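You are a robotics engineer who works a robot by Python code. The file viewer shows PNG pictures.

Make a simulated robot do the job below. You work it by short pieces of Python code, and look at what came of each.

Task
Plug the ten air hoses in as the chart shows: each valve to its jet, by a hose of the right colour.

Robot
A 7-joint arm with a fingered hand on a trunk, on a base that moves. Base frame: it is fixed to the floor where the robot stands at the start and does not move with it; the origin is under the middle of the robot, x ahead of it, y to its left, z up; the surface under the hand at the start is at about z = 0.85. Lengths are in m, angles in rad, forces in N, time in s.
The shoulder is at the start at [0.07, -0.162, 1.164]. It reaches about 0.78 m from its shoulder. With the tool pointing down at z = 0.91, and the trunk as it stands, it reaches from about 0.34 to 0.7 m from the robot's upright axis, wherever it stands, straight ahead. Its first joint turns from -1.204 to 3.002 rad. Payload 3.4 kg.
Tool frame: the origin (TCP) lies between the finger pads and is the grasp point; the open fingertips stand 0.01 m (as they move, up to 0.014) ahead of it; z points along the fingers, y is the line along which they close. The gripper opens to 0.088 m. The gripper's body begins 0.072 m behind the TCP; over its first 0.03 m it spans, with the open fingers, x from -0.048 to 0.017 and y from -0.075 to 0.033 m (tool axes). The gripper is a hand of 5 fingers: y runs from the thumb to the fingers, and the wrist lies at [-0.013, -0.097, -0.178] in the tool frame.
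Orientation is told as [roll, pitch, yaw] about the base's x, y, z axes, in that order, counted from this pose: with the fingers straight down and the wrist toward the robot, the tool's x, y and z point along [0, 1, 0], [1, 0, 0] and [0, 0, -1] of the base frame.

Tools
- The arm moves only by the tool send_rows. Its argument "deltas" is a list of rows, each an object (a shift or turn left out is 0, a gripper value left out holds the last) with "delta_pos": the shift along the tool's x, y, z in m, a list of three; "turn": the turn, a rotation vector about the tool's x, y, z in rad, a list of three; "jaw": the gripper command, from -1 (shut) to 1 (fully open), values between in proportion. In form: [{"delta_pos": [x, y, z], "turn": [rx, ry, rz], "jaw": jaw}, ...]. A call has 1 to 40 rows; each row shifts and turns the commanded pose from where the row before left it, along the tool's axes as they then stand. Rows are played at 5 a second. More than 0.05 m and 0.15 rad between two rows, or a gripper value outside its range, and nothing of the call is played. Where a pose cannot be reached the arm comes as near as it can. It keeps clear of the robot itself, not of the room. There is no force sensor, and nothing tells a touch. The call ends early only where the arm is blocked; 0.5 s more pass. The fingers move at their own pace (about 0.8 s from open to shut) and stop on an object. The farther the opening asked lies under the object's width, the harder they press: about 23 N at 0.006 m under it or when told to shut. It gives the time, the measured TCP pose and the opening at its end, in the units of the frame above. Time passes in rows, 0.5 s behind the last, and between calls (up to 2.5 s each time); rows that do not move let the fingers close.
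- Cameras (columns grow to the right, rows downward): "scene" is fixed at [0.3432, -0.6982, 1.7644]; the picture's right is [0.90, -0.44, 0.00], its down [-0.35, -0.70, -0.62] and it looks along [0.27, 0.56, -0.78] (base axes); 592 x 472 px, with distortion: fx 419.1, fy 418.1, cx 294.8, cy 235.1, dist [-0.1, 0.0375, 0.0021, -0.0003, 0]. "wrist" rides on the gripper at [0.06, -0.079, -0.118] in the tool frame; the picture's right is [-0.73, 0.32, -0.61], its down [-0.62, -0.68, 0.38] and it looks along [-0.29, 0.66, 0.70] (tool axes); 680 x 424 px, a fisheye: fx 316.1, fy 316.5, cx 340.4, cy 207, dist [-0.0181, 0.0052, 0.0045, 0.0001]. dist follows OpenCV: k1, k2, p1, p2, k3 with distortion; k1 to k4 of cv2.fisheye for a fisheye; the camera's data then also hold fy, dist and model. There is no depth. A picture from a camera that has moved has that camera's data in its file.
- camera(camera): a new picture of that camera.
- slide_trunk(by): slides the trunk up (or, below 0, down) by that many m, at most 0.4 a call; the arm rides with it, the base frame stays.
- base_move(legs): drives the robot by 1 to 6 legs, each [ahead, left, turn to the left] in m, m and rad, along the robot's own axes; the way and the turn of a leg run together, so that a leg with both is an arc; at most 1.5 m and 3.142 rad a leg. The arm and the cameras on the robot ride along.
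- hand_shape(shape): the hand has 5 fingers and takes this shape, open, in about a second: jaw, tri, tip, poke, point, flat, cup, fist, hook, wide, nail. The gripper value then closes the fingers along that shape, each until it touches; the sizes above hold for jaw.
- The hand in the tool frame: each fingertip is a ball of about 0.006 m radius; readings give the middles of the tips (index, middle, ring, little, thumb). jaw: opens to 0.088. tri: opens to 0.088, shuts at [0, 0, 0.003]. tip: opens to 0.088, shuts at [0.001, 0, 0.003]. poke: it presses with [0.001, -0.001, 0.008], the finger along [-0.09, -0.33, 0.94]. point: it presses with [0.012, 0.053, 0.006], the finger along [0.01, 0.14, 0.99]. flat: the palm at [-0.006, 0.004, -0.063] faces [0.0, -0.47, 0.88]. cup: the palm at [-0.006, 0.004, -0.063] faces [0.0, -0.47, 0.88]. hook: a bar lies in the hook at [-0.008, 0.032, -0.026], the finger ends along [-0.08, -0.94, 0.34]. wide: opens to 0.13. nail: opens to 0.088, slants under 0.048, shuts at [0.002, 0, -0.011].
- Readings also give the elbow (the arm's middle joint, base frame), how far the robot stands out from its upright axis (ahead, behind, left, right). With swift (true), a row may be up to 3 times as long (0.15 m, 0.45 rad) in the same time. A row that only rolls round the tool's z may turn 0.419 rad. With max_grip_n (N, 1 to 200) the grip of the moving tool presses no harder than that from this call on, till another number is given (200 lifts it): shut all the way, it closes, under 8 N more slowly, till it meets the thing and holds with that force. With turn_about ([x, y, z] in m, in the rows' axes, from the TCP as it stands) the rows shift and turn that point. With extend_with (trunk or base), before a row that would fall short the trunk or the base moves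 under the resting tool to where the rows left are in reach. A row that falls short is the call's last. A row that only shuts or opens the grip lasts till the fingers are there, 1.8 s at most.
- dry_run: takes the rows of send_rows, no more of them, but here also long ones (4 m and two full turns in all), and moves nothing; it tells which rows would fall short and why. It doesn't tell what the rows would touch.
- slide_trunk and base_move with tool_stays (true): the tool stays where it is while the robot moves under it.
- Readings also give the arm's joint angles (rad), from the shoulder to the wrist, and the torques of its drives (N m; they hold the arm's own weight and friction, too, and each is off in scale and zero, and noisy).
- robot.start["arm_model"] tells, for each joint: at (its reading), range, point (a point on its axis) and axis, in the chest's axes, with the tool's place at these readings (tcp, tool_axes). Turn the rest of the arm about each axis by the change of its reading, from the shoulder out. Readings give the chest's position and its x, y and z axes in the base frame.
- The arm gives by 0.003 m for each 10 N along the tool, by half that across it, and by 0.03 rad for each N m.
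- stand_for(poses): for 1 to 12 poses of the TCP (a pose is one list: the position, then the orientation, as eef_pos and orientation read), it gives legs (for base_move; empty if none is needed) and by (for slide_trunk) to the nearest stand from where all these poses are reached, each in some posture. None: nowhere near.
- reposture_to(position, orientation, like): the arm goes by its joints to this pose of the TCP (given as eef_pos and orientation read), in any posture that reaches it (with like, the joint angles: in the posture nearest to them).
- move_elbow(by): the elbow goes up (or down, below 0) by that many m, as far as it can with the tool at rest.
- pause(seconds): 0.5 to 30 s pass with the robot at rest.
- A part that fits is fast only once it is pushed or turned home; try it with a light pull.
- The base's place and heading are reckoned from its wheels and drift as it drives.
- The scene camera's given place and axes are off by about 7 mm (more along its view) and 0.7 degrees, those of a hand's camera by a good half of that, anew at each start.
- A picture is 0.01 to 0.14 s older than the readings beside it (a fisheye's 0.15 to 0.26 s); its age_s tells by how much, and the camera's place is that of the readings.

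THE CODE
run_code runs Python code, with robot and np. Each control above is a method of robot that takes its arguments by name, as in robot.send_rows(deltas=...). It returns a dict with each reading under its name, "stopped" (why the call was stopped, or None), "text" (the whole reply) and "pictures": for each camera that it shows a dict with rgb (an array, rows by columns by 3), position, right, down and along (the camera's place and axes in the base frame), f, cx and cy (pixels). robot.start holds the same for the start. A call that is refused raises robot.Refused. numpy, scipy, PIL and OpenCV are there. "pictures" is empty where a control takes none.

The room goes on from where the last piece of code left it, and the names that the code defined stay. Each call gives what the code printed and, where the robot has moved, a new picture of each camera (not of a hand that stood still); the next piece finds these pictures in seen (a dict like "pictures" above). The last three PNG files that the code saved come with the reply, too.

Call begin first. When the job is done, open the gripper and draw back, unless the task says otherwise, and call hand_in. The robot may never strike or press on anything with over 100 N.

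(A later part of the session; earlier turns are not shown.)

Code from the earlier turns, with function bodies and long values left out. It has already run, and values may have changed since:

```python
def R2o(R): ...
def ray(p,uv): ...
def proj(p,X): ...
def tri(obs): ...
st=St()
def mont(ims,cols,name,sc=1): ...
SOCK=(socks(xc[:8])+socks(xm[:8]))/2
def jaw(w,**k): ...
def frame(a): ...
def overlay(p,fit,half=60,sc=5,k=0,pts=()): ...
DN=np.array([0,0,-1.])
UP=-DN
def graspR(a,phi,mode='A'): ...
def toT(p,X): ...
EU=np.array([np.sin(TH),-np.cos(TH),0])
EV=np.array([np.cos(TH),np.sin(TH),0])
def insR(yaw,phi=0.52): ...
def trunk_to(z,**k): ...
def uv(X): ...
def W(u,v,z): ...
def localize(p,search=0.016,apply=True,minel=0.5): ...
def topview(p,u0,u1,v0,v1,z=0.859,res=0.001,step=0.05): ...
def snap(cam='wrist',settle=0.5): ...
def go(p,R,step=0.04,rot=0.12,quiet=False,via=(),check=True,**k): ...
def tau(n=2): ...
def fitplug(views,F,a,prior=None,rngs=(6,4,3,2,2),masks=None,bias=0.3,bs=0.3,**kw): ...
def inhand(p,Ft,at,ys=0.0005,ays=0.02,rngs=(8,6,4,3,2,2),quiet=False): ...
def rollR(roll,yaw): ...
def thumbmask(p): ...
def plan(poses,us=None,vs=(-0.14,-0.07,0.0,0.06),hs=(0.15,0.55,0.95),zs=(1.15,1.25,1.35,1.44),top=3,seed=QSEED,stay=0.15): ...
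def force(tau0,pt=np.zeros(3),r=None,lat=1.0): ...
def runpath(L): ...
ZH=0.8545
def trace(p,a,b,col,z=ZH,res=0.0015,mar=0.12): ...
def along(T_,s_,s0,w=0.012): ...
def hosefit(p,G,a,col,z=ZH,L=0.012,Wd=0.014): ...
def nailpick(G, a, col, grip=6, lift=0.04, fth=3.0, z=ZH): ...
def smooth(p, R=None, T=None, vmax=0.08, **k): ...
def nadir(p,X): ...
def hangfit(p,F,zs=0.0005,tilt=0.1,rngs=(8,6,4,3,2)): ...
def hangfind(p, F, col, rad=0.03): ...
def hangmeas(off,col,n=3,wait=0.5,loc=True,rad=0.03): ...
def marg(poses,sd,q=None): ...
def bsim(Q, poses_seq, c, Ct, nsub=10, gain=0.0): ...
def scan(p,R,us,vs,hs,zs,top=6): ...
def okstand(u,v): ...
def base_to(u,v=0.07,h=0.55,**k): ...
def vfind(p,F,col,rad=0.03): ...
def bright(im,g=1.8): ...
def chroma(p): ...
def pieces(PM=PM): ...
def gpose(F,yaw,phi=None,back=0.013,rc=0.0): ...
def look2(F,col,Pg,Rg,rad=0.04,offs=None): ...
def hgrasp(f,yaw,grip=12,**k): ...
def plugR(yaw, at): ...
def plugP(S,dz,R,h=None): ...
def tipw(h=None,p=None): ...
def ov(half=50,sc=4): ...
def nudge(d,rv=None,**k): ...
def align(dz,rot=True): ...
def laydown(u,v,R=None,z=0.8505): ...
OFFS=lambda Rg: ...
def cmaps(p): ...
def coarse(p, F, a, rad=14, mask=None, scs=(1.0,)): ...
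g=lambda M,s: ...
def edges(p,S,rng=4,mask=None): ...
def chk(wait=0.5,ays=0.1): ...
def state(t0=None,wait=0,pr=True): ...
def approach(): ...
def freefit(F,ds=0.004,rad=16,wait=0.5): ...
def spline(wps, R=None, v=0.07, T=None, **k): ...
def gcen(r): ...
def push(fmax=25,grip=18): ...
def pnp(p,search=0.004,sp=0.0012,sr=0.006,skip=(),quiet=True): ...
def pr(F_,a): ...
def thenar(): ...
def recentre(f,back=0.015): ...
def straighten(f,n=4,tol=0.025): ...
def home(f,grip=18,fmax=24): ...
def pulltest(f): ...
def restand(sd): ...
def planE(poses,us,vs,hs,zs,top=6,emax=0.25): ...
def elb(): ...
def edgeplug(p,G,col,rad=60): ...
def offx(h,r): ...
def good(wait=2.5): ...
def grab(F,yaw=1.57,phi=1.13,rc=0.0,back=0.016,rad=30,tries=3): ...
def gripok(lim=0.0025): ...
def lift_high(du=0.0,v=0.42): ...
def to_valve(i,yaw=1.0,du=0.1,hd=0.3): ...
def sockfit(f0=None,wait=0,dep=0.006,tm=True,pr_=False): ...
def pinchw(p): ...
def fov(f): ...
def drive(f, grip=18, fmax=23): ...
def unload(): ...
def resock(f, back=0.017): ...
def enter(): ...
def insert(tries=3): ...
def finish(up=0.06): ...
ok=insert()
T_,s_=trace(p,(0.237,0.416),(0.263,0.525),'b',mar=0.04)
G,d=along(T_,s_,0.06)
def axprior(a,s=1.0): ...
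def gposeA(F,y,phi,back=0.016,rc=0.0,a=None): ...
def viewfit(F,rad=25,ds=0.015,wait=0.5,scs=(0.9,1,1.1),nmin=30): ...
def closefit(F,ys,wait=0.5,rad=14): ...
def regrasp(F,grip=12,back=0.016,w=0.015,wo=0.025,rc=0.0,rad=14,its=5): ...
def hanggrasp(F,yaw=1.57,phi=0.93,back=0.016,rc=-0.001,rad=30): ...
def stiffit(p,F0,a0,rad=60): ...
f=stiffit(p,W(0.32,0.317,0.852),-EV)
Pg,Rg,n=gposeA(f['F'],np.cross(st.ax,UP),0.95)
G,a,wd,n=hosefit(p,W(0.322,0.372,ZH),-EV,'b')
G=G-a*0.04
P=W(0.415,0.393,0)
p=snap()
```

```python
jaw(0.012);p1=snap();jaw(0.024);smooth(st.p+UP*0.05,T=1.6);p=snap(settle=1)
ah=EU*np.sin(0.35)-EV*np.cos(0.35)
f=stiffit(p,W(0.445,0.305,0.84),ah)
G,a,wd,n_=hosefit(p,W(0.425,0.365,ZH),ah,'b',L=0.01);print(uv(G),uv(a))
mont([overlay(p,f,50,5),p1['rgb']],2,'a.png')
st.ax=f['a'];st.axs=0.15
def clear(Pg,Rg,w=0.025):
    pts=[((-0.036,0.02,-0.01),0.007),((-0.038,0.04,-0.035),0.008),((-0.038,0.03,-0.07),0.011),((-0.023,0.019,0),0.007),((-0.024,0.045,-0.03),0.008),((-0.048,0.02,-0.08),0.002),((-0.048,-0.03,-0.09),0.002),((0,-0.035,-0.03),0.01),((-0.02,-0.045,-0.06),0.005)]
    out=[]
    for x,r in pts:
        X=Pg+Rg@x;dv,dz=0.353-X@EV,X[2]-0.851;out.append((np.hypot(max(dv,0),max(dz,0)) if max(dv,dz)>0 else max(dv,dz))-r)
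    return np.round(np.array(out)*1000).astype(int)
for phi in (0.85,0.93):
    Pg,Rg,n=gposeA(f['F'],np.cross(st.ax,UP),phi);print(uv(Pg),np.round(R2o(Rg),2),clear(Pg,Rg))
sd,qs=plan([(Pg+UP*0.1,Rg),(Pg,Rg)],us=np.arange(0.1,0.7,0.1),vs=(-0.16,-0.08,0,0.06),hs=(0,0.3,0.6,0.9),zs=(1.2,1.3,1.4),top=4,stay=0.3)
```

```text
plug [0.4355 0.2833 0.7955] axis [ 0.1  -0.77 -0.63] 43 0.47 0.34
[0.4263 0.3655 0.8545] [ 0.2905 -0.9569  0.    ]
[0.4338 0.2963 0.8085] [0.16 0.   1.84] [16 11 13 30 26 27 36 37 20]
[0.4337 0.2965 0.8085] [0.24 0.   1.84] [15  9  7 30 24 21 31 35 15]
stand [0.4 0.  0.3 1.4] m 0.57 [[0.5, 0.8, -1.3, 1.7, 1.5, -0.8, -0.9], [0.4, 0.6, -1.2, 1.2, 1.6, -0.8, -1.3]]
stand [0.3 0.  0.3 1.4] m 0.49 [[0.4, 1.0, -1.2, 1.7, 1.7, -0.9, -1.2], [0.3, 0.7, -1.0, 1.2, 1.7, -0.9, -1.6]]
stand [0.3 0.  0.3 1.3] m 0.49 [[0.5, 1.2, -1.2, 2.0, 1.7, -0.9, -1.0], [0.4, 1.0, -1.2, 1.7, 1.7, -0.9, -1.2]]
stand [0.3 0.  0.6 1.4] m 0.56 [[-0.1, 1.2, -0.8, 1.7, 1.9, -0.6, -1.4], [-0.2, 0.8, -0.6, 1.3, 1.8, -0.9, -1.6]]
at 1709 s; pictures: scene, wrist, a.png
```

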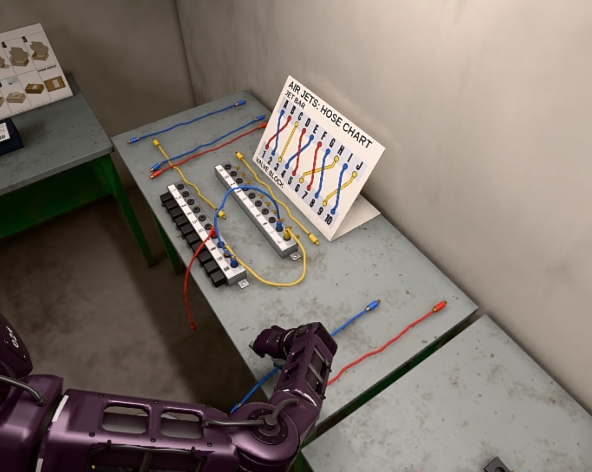

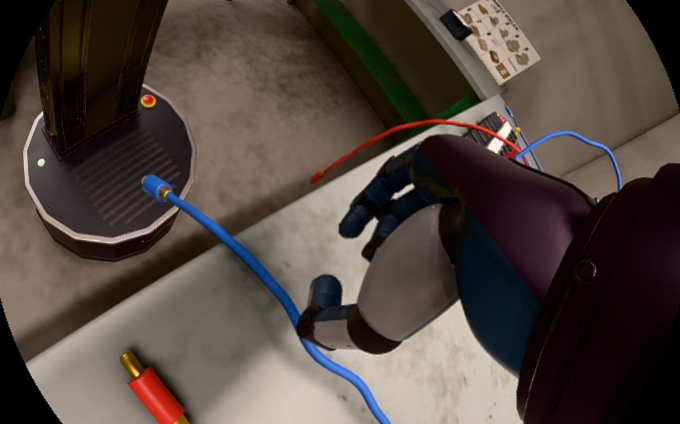

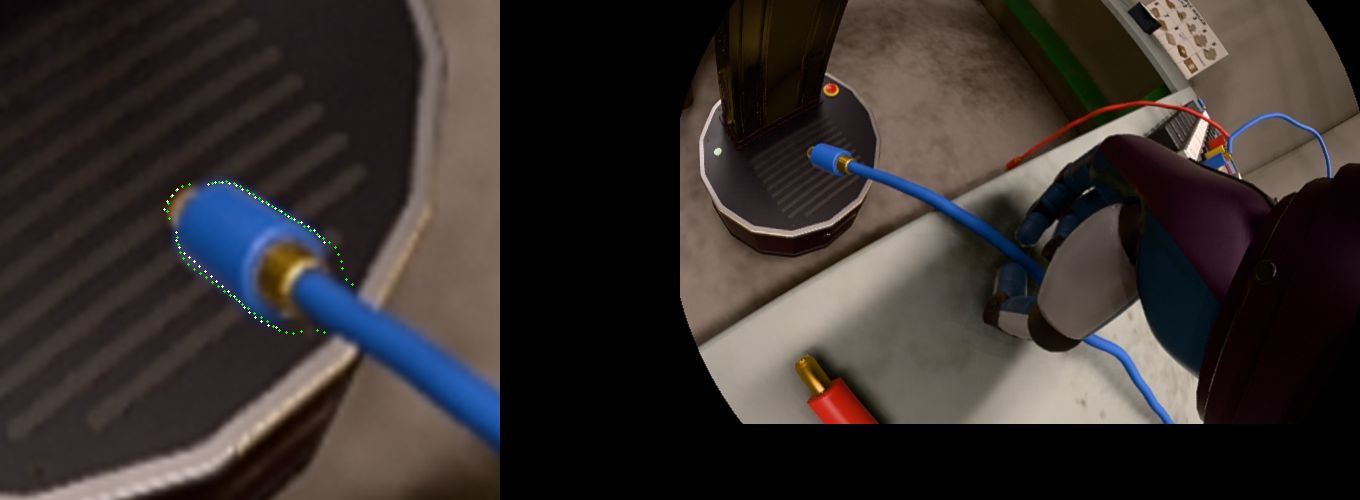

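```python
F0=p['position']+(f['F']-p['position'])*1.12;a0=EU*0.1-EV*0.6+DN*0.8;a0/=np.linalg.norm(a0)
F1,sc_=coarse(p,F0,a0,20,thumbmask(p),scs=(0.92,1,1.08,1.16))
f=fitplug([p],F1,a0,prior=lambda F_,a_:np.r_[(F_-F1)@ray(p,proj(p,F1))[0]/0.02,(frame(a0)[:,:2].T@a_)/0.3],rngs=(5,4,3,2,2),masks=[thumbmask(p)])
print(uv(f['F']),uv(f['a']),f['n'],f['rms'],sc_);i1=overlay(p,f,40,5)
st.ax=f['a'];st.axs=0.15
smooth(st.p+UP*0.04,T=1.2);st.r=robot.hand_shape(shape='jaw');jaw(0.03)
restand([0.42,-0.04,0.3,1.35])
Pg,Rg,n=gposeA(f['F'],np.cross(st.ax,UP),0.93);print(uv(Pg),clear(Pg,Rg))
go(Pg+n*0.06+UP*0.08,Rg,step=0.025,rot=0.1)
fa=viewfit(f['F'],40,scs=(0.85,0.93,1,1.08));mont([i1,overlay(fa['p'],fa,40,5)],2,'a.png')
```

```text
[0.4312 0.2776 0.7823] [ 0.0929 -0.7661 -0.6359] 42 0.48904232469030945 0.4038435961541916
base u,v,h [ 0.42  -0.045  0.299] stop None
[0.4296 0.2909 0.7953] [20 14  2 35 29  9 18 41 18]
t 1718.4 uvz [0.435  0.2526 0.9216] err [-0.3 -0.9 -0. ] w 0.0312 q [ 1.09  0.82 -1.94  1.93  1.56 -0.53 -0.56]
view [0.4307 0.2781 0.7828] axis [ 0.05 -0.76 -0.65] n 40 0.15 bias 0.34 sc 0.61
at 1719 s; pictures: scene, wrist, a.png
```

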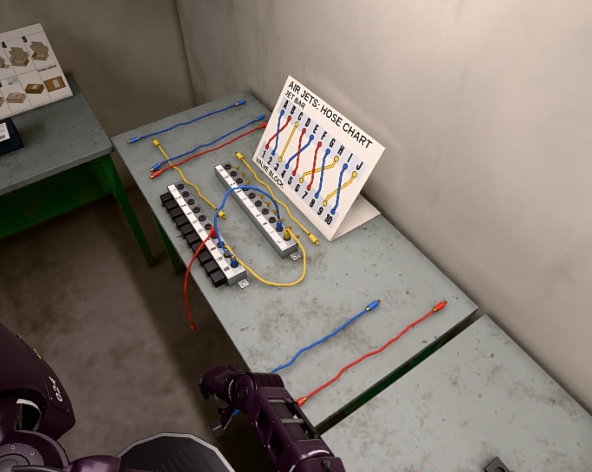

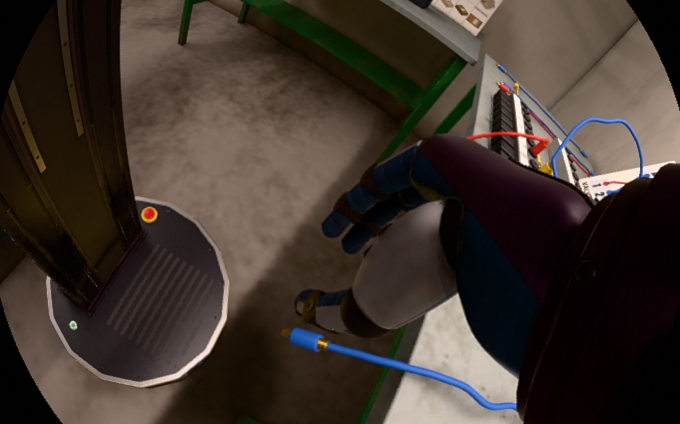

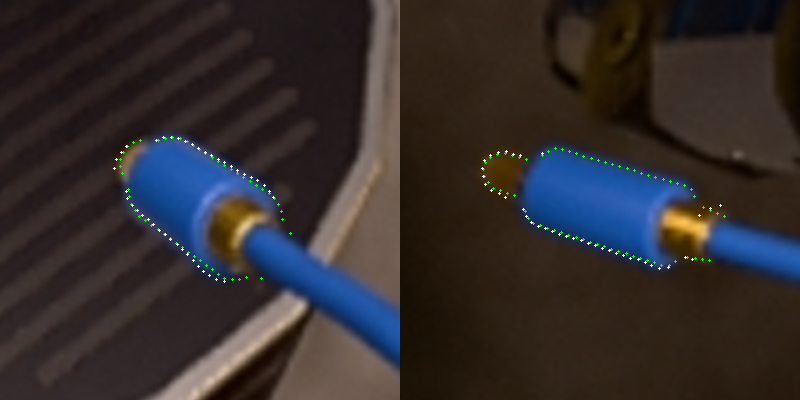

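```python
st.ax=fa['a'];st.axs=0.1
Pg,Rg,n=gposeA(fa['F'],np.cross(st.ax,UP),0.86);print(clear(Pg,Rg))
print(grab(fa['F'],phi=0.86,rc=-0.0005,back=0.016));print(st.r['fingertips'])
```

```text
[20 14  8 34 29 16 25 45 25]
view [0.4309 0.2779 0.7814] axis [ 0.05 -0.76 -0.64] n 89 0.2 bias 0.39 sc 1.0
view [0.429  0.2784 0.7805] axis [ 0.07 -0.74 -0.67] n 76 0.21 bias 0.35 sc 0.88
tri [0.4308 0.278  0.7827] [ 0.05 -0.74 -0.67]
view [0.4298 0.2795 0.7828] axis [ 0.07 -0.75 -0.66] n 66 0.29 bias 0.36 sc 0.79
narrow err across -0.8 along -0.7 phi 50 axis [ 0.09 -0.73 -0.68] 74 0.4 0.27 0.81
inhand tip [16.9 -1.1 24.5] ay -0.127 phi 54.4 back 16.3 off [ 0.9  0.  -0.7] n 73 rms 0.36 w 0.011
inhand tip [17.5 -1.3 23.8] ay -0.125 phi 53.2 back 15.9 off [ 1.2  0.  -0.9] n 75 rms 0.47 w 0.0107
POOR off 1.1 1.5 dy 3.6 w 0.0107
rc 0.00100469084583219
narrow err across 0.6 along -0.8 phi 52 axis [ 0.16 -0.69 -0.7 ] 71 0.53 0.43 0.72
inhand tip [14.8 -3.8 26.5] ay -0.17 phi 54.8 back 16.7 off [-0.8 -0.   0.5] n 68 rms 0.45 w 0.0069
inhand tip [14.8 -3.9 26.5] ay -0.171 phi 55.0 back 16.7 off [-0.8 -0.   0.5] n 67 rms 0.46 w 0.0069
GOOD off -0.9 -0.9 dy -0.5 w 0.0069
True
[[0.0052, 0.0101, 0.0038], [-0.0092, 0.0106, 0.0029], [-0.0236, 0.0043, 0.0003], [-0.0369, 0.0065, -0.0102], [0.0002, -0.0101, 0.0018]]
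at 1744 s; pictures: scene, wrist, b.png, a.png
```

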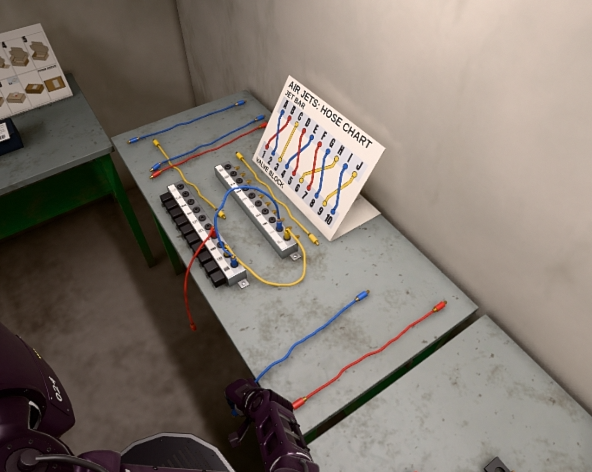

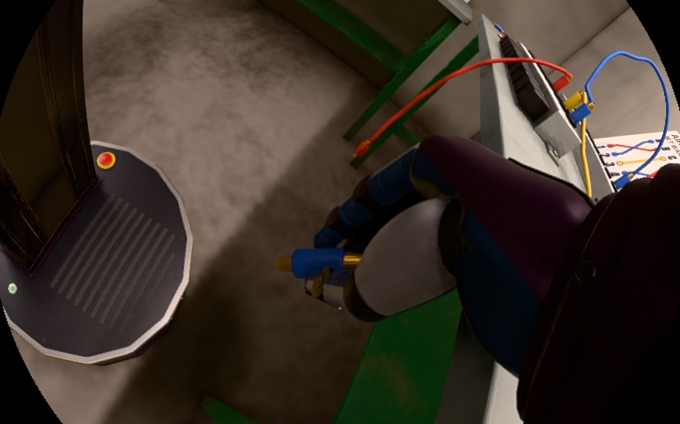

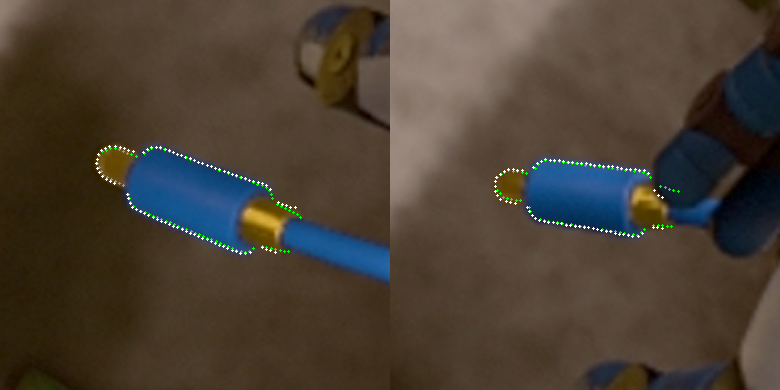

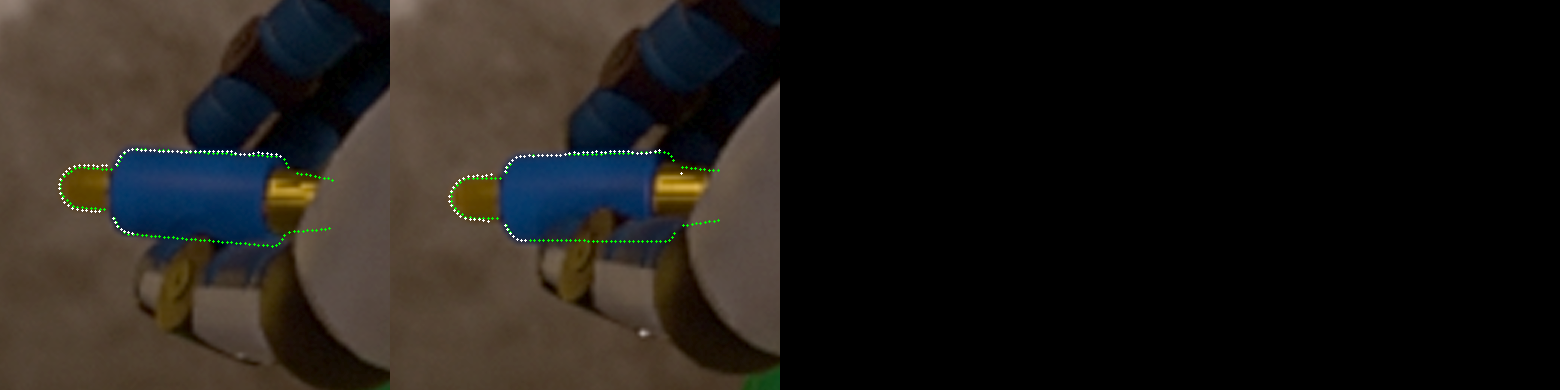

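```python
st.ax=DN.copy();st.axs=0.01
spline([st.p+UP*0.08,W(0.42,0.33,0.96)],insR(1.57,1.4),v=0.06);gripok()
base_to(0.48,-0.14,0.25,tool_stays=True);trunk_to(1.44)
spline([W(0.42,0.38,1.16),W(0.42,0.38,1.26)],plugR(1.4,st.h['at']),v=0.06);gripok();h=chk(1.0);print(st.r['fingertips'],st.r['joint angles'])
```

```text
inhand tip [14.8 -3.5 26. ] ay -0.155 phi 55.4 back 15.9 off [-0.2 -0.   0.1] n 71 rms 0.39 w 0.0062
base u,v,h [ 0.481 -0.141  0.246] stop None
inhand tip [15.4 -3.7 25.5] ay -0.166 phi 54.8 back 15.9 off [ 0.2  0.  -0.2] n 74 rms 0.53 w 0.0057
inhand tip [15.5 -3.7 25.5] ay -0.159 phi 55.2 back 16.1 off [ 0.7  0.1 -0.5] n 77 rms 0.73 w 0.0056
[[0.0064, 0.0107, 0.0037], [-0.01, 0.0089, 0.0045], [-0.0236, 0.0043, 0.0003], [-0.0356, 0.0051, -0.0097], [-0.0007, -0.0103, 0.0017]] [1.361, 0.688, -1.461, 2.072, 0.71, -0.897, 0.152]
at 1759 s; pictures: scene, wrist
```

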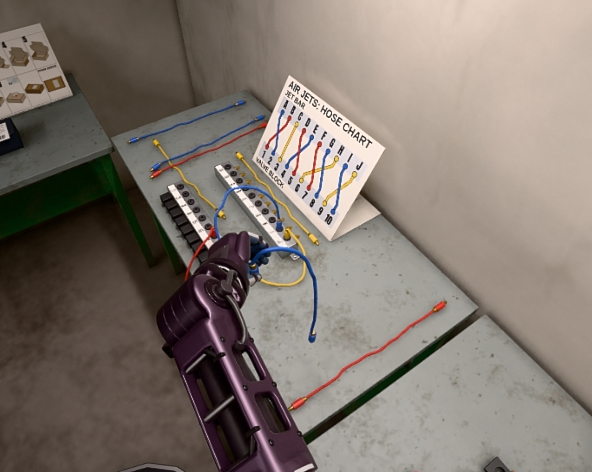

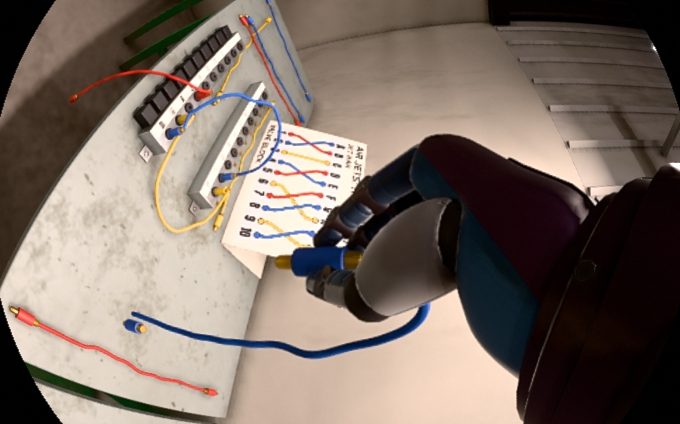

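```python
st.si=7;S=SOCK[7];u=S@EU
smooth(W(0.40,0.30,1.25),plugR(1.05,st.h['at']),T=3);gripok()
base_to(0.17,-0.24,0.3);trunk_to(1.30);print(uv(st.p))
smooth(W(u,0.20,1.0),T=3);gripok();h=chk(1.0);print(st.r['joint angles'])
```

```text
inhand tip [15.7 -3.1 26.4] ay -0.163 phi 54.4 back 17.0 off [ 0.4  0.  -0.3] n 76 rms 0.54 w 0.0056
base u,v,h [ 0.175 -0.239  0.296] stop None
[0.0732 0.1971 1.1121]
inhand tip [15.7 -3.3 27.1] ay -0.165 phi 55.0 back 17.6 off [ 0.3  0.  -0.2] n 81 rms 0.54 w 0.0056
inhand tip [15.7 -3.3 27. ] ay -0.165 phi 55.0 back 17.5 off [ 0.4 -0.  -0.3] n 80 rms 0.47 w 0.0056
[1.529, 0.29, -2.152, 2.169, 0.155, -1.367, 1.239]
at 1777 s; pictures: scene, wrist
```

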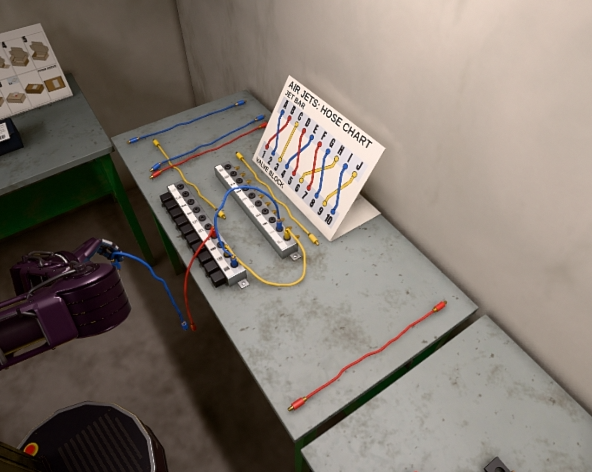

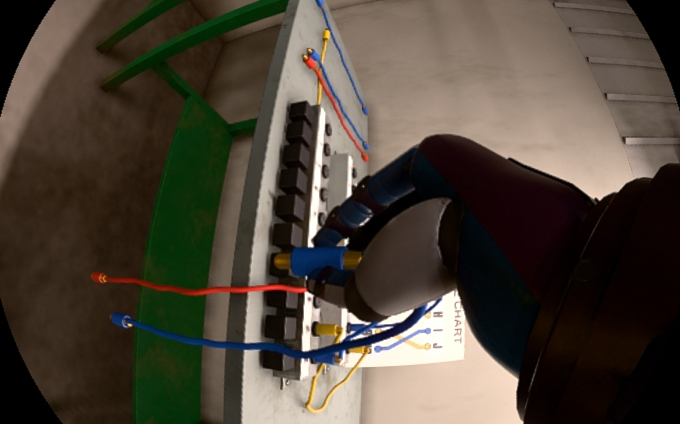

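```python
base_to(0.17,-0.15,0.3)
R=plugR(0.85,st.h['at']);P=plugP(S,0.05,R)
spline([W(u,0.37,1.0),P],R,T=4)
h=chk(0.5);localize(st.hp,search=0.018,minel=0.3);state()
mont([ov(70,5)],1,'a.png');print(st.r['joint angles'])
```

```text
base u,v,h [ 0.17  -0.153  0.306] stop None
inhand tip [11.7 -0.9 29.7] ay -0.09 phi 64.6 back 17.7 off [ 0.1  0.1 -0. ] n 65 rms 0.32 w 0.0055
localize n 5 shift mm [-4.9084  1.7984] rot -0.0002 rms mm 0.45
tip [ 0.7  2.5 53. ] a [0.11 0.25] tt [ 9.5 -0.5 30.2] phi 70 F [0. 0. 0.] z 82.8 w 0.0055 n 58 0.35
[1.485, 0.23, -2.103, 1.515, 0.311, -1.011, 1.169]
at 1786 s; pictures: scene, wrist, a.png
```

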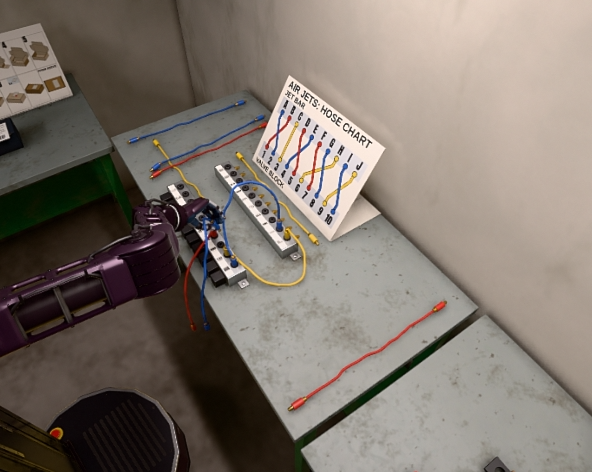

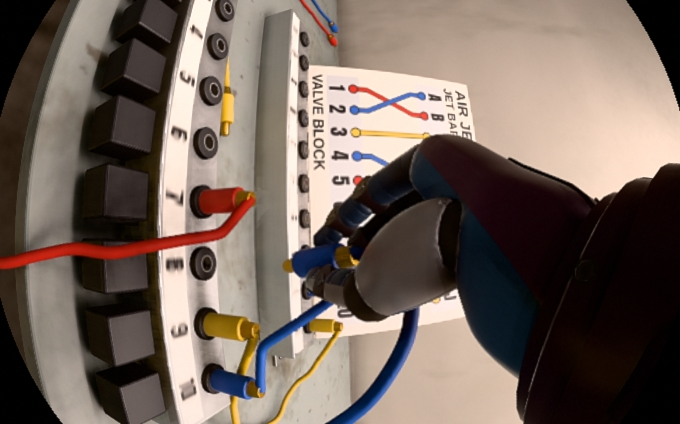

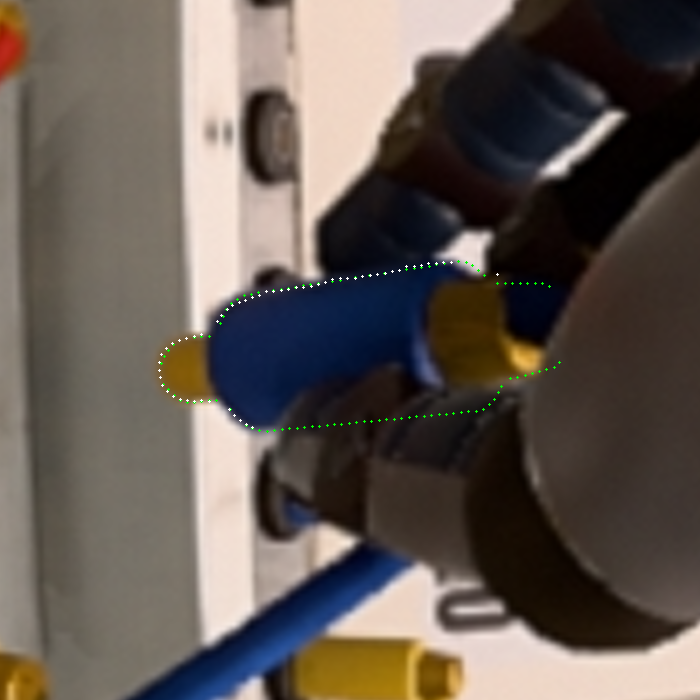

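```python
state(wait=1.0);state(wait=0.5)
R=plugR(0.85,st.h['at']);smooth(plugP(S,0.045,R),R,T=2);state(wait=0.5)
R=plugR(0.85,st.h['at']);smooth(plugP(S,0.018,R),R,T=2);state(wait=0.5);print(st.r['fingertips'],offx(st.h,st.r))
mont([ov(70,5)],1,'a.png');print(st.r['joint angles'])
```

```text
tip [ 3.2  5.3 55.3] a [0.23 0.4 ] tt [ 5.1 -0.2 30.4] phi 81 F [0. 0. 0.] z 82.8 w 0.0055 n 47 0.42
tip [ 3.2  5.4 55.3] a [0.22 0.4 ] tt [ 5.1 -0.1 30.5] phi 81 F [0. 0. 0.] z 82.8 w 0.0055 n 47 0.39
tip [-0.1  2.3 45.4] a [-0.02  0.01] tt [ 5.4  0.4 31.3] phi 81 F [0. 0. 0.] z 77.1 w 0.0055 n 46 0.27
tip [ 0.8  1.5 18.7] a [0.01 0.02] tt [ 4.9  0.6 31.9] phi 82 F [0. 0. 0.] z 51.0 w 0.0055 n 48 0.31
[[0.0062, 0.0115, 0.0034], [-0.0101, 0.0067, 0.0017], [-0.0232, 0.0041, 0.0008], [-0.0356, 0.0051, -0.0097], [-0.0003, -0.0083, 0.002]] 0.001754002999058015
[1.529, 0.267, -2.149, 1.267, 0.993, -0.468, 0.799]
at 1796 s; pictures: scene, wrist, a.png
```

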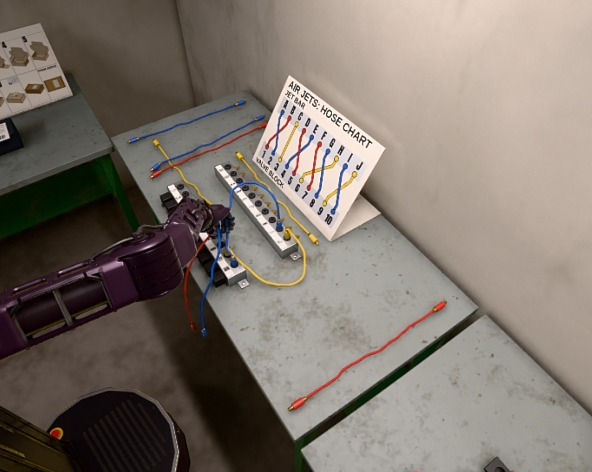

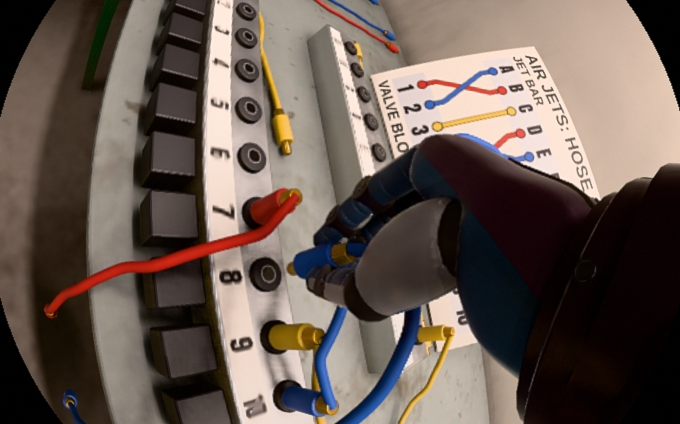

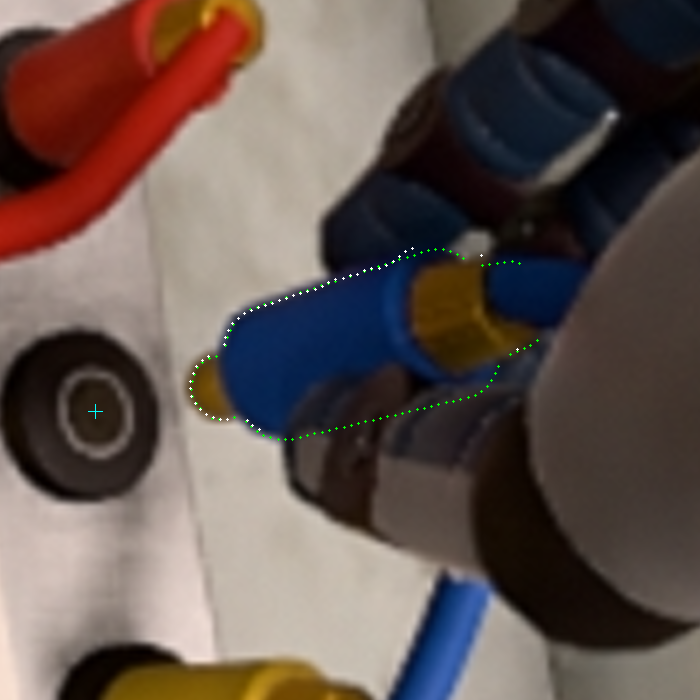

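```python
ok=insert();print(ok)
```

```text
tip [-0.3  0.2  7.5] a [ 0.01 -0.01] tt [ 5.2  0.  31.5] phi 81 F [0. 0. 0.] z 39.4 w 0.0055 n 50 0.36
tip [ 0.6 -0.4  2.7] a [ 0.01 -0.  ] tt [ 5.2 -0.2 31.6] phi 82 F [0. 0. 0.] z 34.7 w 0.0055 n 50 0.27
tip [-0.1  0.4  3.7] a [ 0.02 -0.  ] tt [ 5.2 -0.3 31.2] phi 82 F [0. 0. 0.] z 35.4 w 0.0055 n 51 0.39
rim dep/dz/F -1.2/-1.3/0.3 -0.2/-0.5/3.2 0.4/-0.0/6.3 -0.2/-0.1/7.5 tip [0.7 2.2 0.2]
tip [ 0.3  2.6 -0.3] a [0.03 0.11] tt [ 2.7  1.9 32.3] phi 87 F [1.3 1.6 4.8] z 31.9 w 0.0057 n 45 0.28
ray correction mm 0.5
tip [ 0.8 -0.2  4.4] a [0.04 0.02] tt [ 4.9  0.  31.1] phi 84 F [0. 0. 0.] z 35.9 w 0.0052 n 48 0.39
tip [-0.7 -0.1  6.3] a [-0.01  0.02] tt [ 4.5  0.5 31.8] phi 84 F [0. 0. 0.] z 38.3 w 0.0052 n 49 0.3
tip [0.4 0.3 2.4] a [ 0. -0.] tt [ 4.6  0.4 31.8] phi 84 F [0. 0. 0.] z 34.5 w 0.0052 n 50 0.3
in dep/dz/F -0.5/0.1/2.0 2.0/0.8/1.1 2.5/2.0/2.9 2.5/2.9/5.1 tip [ 1.  -1.2 -2.5]
pnp: none
jam dep/F/zp/tilt/e 3.8/5/26.0/0.08/1.3 5.4/5/23.7/0.09/0.5 5.5/9/23.6/0.10/1.1 5.7/10/23.7/0.10/1.1 6.5/13/22.8/0.10/0.6 6.8/15/22.4/0.08/0.5 7.3/17/21.9/0.08/0.6 7.8/17/20.7/0.08/0.3 12.7/13/16.1/0.08/1.0 9.7/5/10.4/0.06/3.3 9.7/8/10.3/0.06/9.0 9.8/10/10.2/0.06/9.0 9.6/13/9.9/0.07/8.8 9.7/15/9.6/0.07/8.8
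dep 9.4 axis [-0.037 -0.007] n 26 0.15 tcp [-2.9 -7.4 12.4]
Traceback (most recent call last):
  File "code193", line 1, in <module>
    ok=insert();print(ok)
  File "code181", line 59, in insert
    f=resock(f)
  File "code181", line 31, in resock
    if f['n']<30 or f['dep']<0.002: raise RuntimeError('plug not in the socket')
                                    ^^^^^^^^^^^^^^^^^^^^^^^^^^^^^^^^^^^^^^^^^^^^
RuntimeError: plug not in the socket
at 1833 s; pictures: scene, wrist
```

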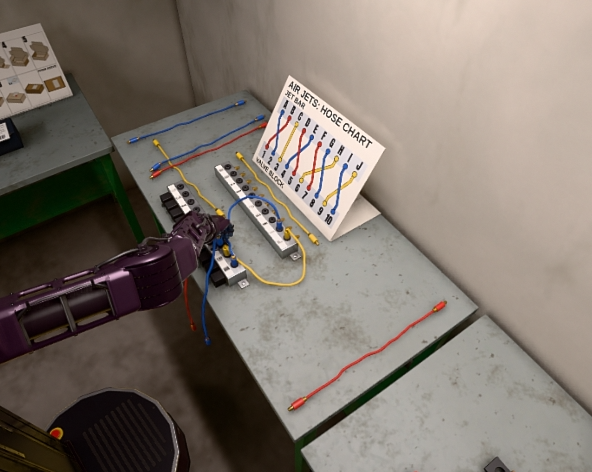

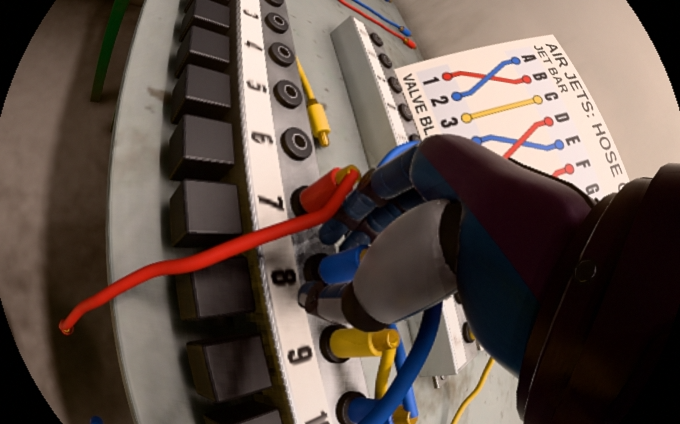

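```python
smooth(st.p+UP*0.018+EV*0.005+EU*0.002,T=1.4)
f=sockfit(None,wait=0.5,dep=0.012,pr_=True);mont([overlay(f['p'],f,55,6,0,[S])],1,'a.png')
```

```text
dep 9.7 axis [-0.038 -0.016] n 33 0.26 tcp [-1.1 -2.5 30.3]
at 1837 s; pictures: scene, wrist, a.png
```

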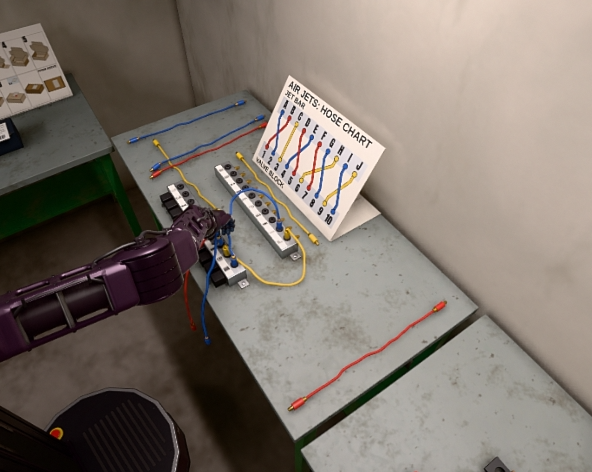

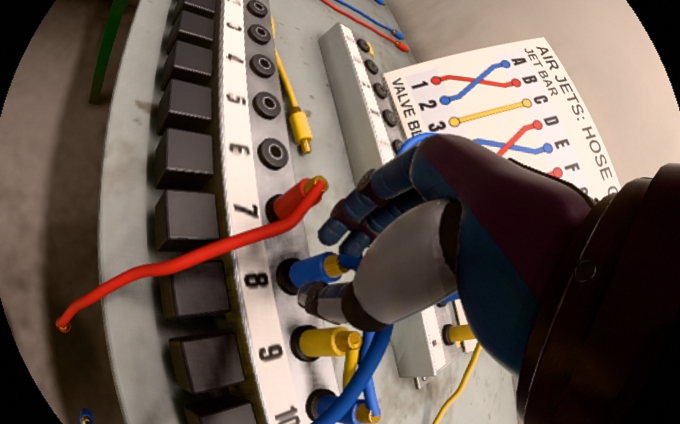

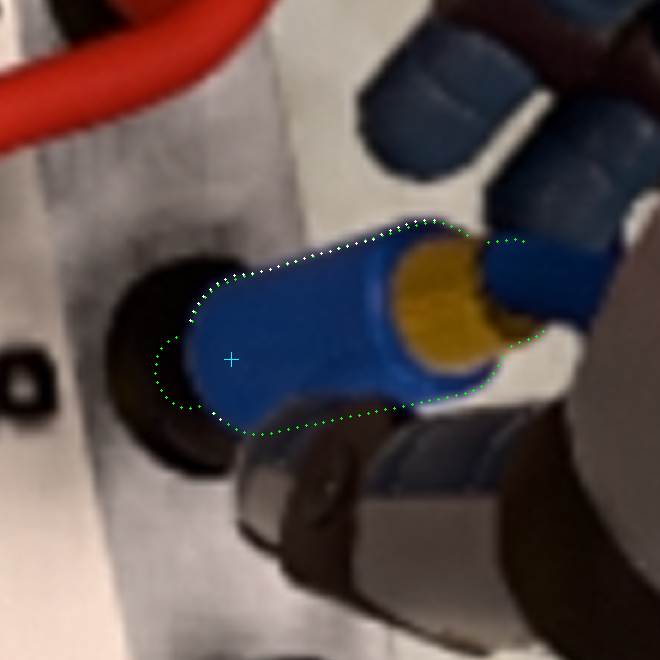

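```python
p=f['p'];ims=[]
def seatfit(p,i,col,M=None):
    S=SOCK[i];c0,ns=st.col,st.nostem;st.col=col;st.nostem=True
    f=fitplug([p],S+UP*0.001,DN,prior=lambda F_,a:np.r_[(F_-S)[:2]/0.0002,a[:2]/0.04]*3,rngs=(6,4,3,2),masks=None if M is None else [M]);st.col,st.nostem=c0,ns
    f['gap']=(f['F'][2]-S[2])*1000;return f
for i,c in ((6,'r'),(7,'b'),(8,'y')):
    g=seatfit(p,i,c,thumbmask(p));print(i+1,round(g['gap'],1),np.round(g['a'][:2],3),g['n'],round(g['rms'],2))
    ims.append(bright(overlay(p,dict(F=SOCK[i],a=DN),40,7,0,[SOCK[i]]),1.6))
mont(ims,3,'a.png')
```

```text
7 -0.5 [ 0.025 -0.055] 64 0.34
8 2.7 [-0.016  0.046] 34 0.35
9 -1.3 [-0.008  0.012] 53 0.25
at 1837 s; pictures: a.png
```

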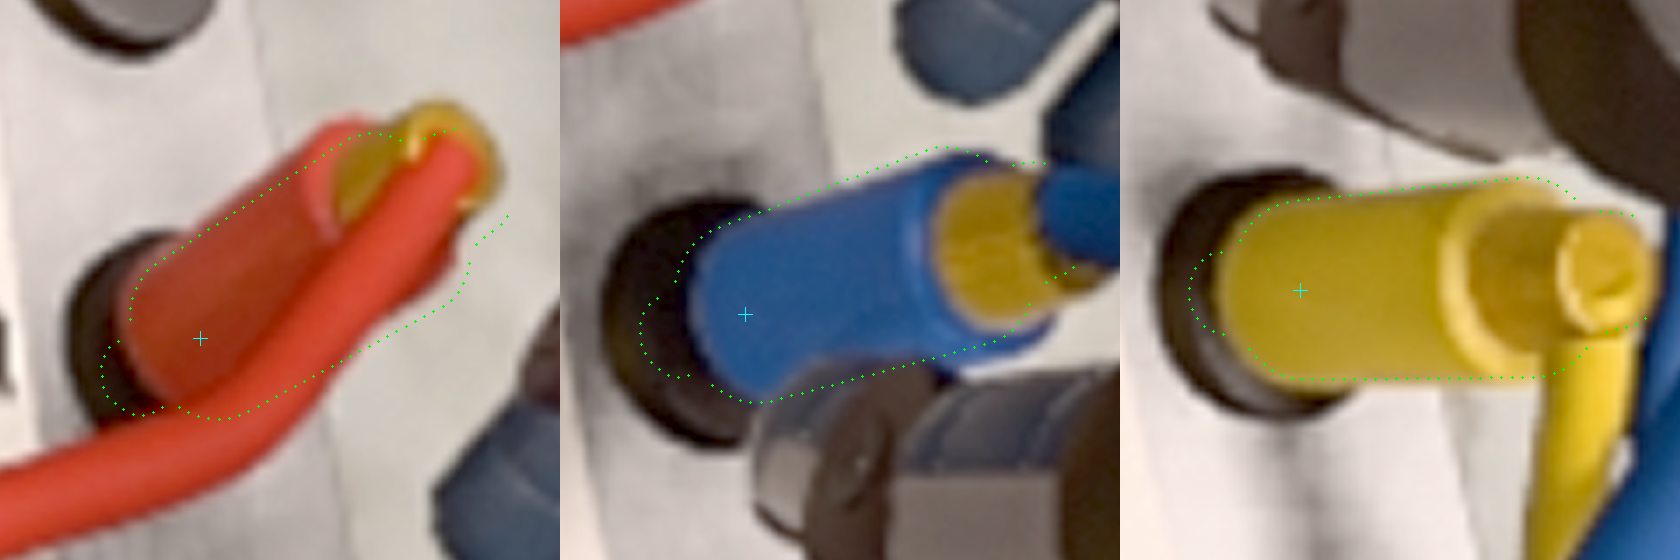

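```python
R=insR(0.85,1.2);smooth(S+UP*0.026-R@np.array([-0.0015,0.0005,0.003]),R,T=2)
def resock(f,back=0.017,grip=12):
    S=SOCK[st.si];jaw(0.021);f=sockfit(f,wait=0.5,pr_=True);gx=-0.0018 if st.r['shape']=='jaw' else 0.0
    if f['n']<20 or f['dep']<0.002: raise RuntimeError('plug not in the socket')
    for k in range(4):
        p=f['p'];d=S+UP*(0.0123-min(f['dep'],0.0123)+back)-(p['fp']+p['fR']@np.array([gx,0.0005,0.003]))
        if k and np.linalg.norm(d[:2])<0.0007: break
        nudge(d*(1 if k==0 else 0.7));f=sockfit(f,wait=0.5)
    st.t0=tau();jaw(0.0,max_grip_n=grip);st.offv=np.zeros(3);f=sockfit(f,pr_=True);print(np.array(st.r['fingertips'])[[0,1,4]].tolist());return f
def drive(f,grip=18,fmax=23):
    S=SOCK[st.si];st.r=robot.send_rows(deltas=[{'jaw':-1}],max_grip_n=grip);f=sockfit(f);log=[];ims=[];res='jam'
    for k in range(14):
        e=(S-pinchw(f['p']))*[1,1,0];ne=np.linalg.norm(e);c=e*0.6*(ne>0.0008)*f['pnp']
        if ne>0.005: res='slip';break
        nudge(DN*(0.002 if ne<0.002 else 0.001)+np.clip(c,-0.0015,0.0015));f=sockfit(f);F=force(st.t0);zp=pinchw(f['p'])[2]-S[2]
        log.append('%.1f/%.0f/%.1f/%.2f/%.1f'%(f['dep']*1000,F[2],zp*1000,np.hypot(*f['a'][:2]),ne*1000))
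        if k%4==1: ims.append(fov(f))
        if f['dep']>0.0113 and F[2]>15: res='home';break
        if F[2]>fmax or zp<0.0075: res='home' if f['dep']>0.0113 else 'jam';break
    print(res,'dep/F/zp/tilt/e',' '.join(log));return res,f,ims+[fov(f)]
f=resock(f);i0=fov(f)
res,f,ims=drive(f);unload();st.f=f;mont([i0]+ims,4,'a.png')
```

```text
dep 9.1 axis [-0.044 -0.03 ] n 50 0.35 tcp [-0.6 -1.6 28.9]
dep 8.9 axis [-0.049 -0.017] n 43 0.28 tcp [-2.6 -1.5 22.7]
[[0.005, 0.0076, 0.0033], [-0.0101, 0.0052, 0.0045], [0.0003, -0.016, 0.0015]]
home dep/F/zp/tilt/e 8.6/4/20.1/0.01/2.8 8.7/8/20.2/0.03/4.4 8.9/9/20.1/0.02/3.1 8.8/7/19.8/0.03/2.9 8.9/11/19.7/0.03/1.8 10.5/9/16.8/0.04/1.9 12.2/11/15.5/0.04/0.5 13.1/13/14.9/0.03/0.4 13.2/17/14.4/0.03/0.6
at 1851 s; pictures: scene, wrist, a.png
```

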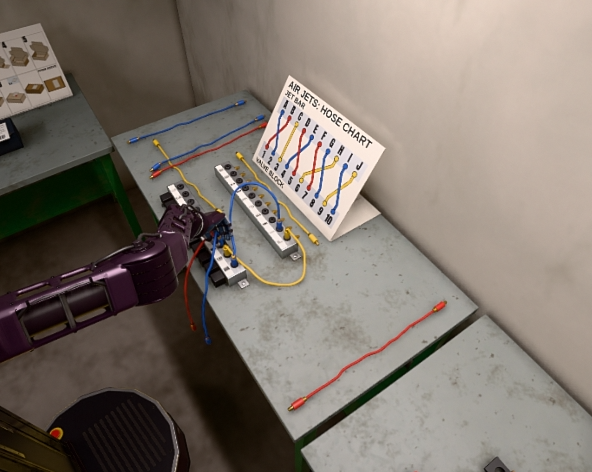

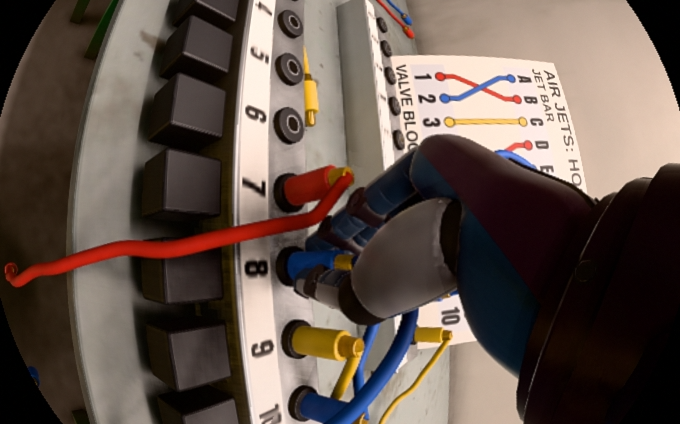

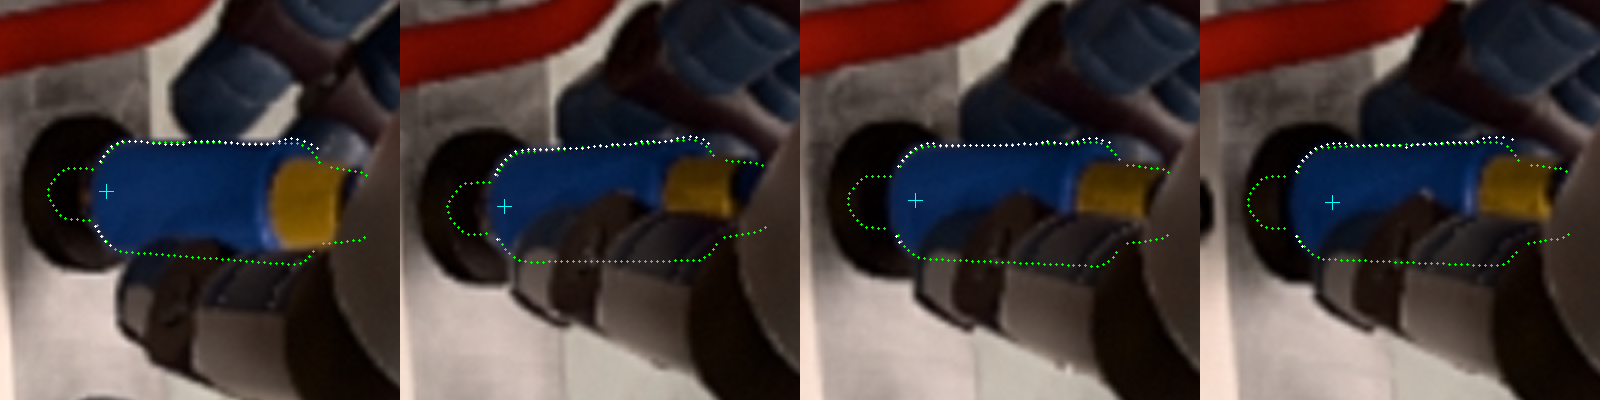

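```python
finish(0.05)
spline([st.p+UP*0.03-EU*0.03-EV*0.01,st.p+UP*0.07-EU*0.10-EV*0.02],T=3);p=snap(settle=1.5)
```

```text
pull -4.6 N, depth 13.3 -> 13.3
dep 13.4 axis [-0.026 -0.065] n 79 0.39 tcp [ 1.   4.6 36.1]
at 1865 s; pictures: scene, wrist, b.png
```

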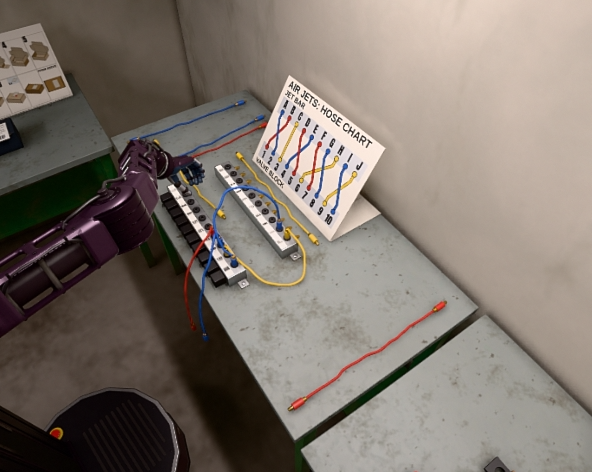

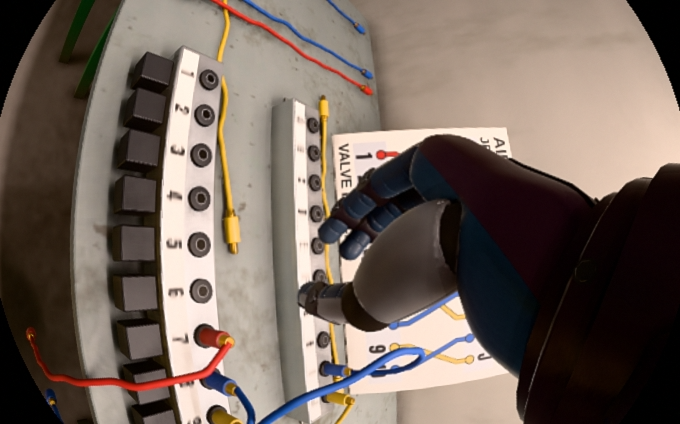

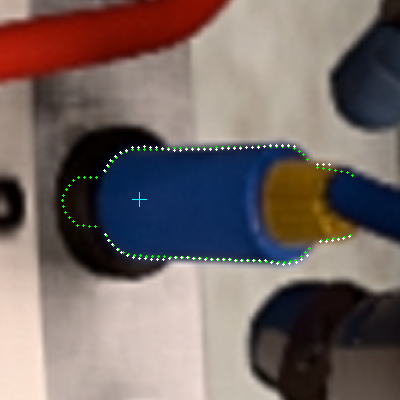

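```python
smooth(st.p+UP*0.05,T=1.5)
st.r=robot.hand_shape(shape='nail');jaw(0.018)
base_to(-0.15,-0.08,0.45);trunk_to(1.38)
go(W(-0.22,0.60,1.12),rollR(0,1.3),step=0.03,rot=0.1)
p=snap();localize(p,search=0.015,minel=0.35)
ps=snap('scene',0)
mont([topview(p,-0.62,0.0,0.33,0.9,res=0.0008),topview(ps,-0.62,0.0,0.33,0.9,res=0.0008)],2,'a.png')
```

```text
base u,v,h [-0.149 -0.077  0.448] stop None
t 1879.1 uvz [-0.22    0.6009  1.1221] err [0.9 0.1 2.1] w 0.018 q [ 1.4   0.39 -1.48  0.62  1.97 -1.02 -0.93]
localize n 7 shift mm [0.7701 3.9174] rot 0.0011 rms mm 0.25
at 1880 s; pictures: scene, wrist, a.png
```

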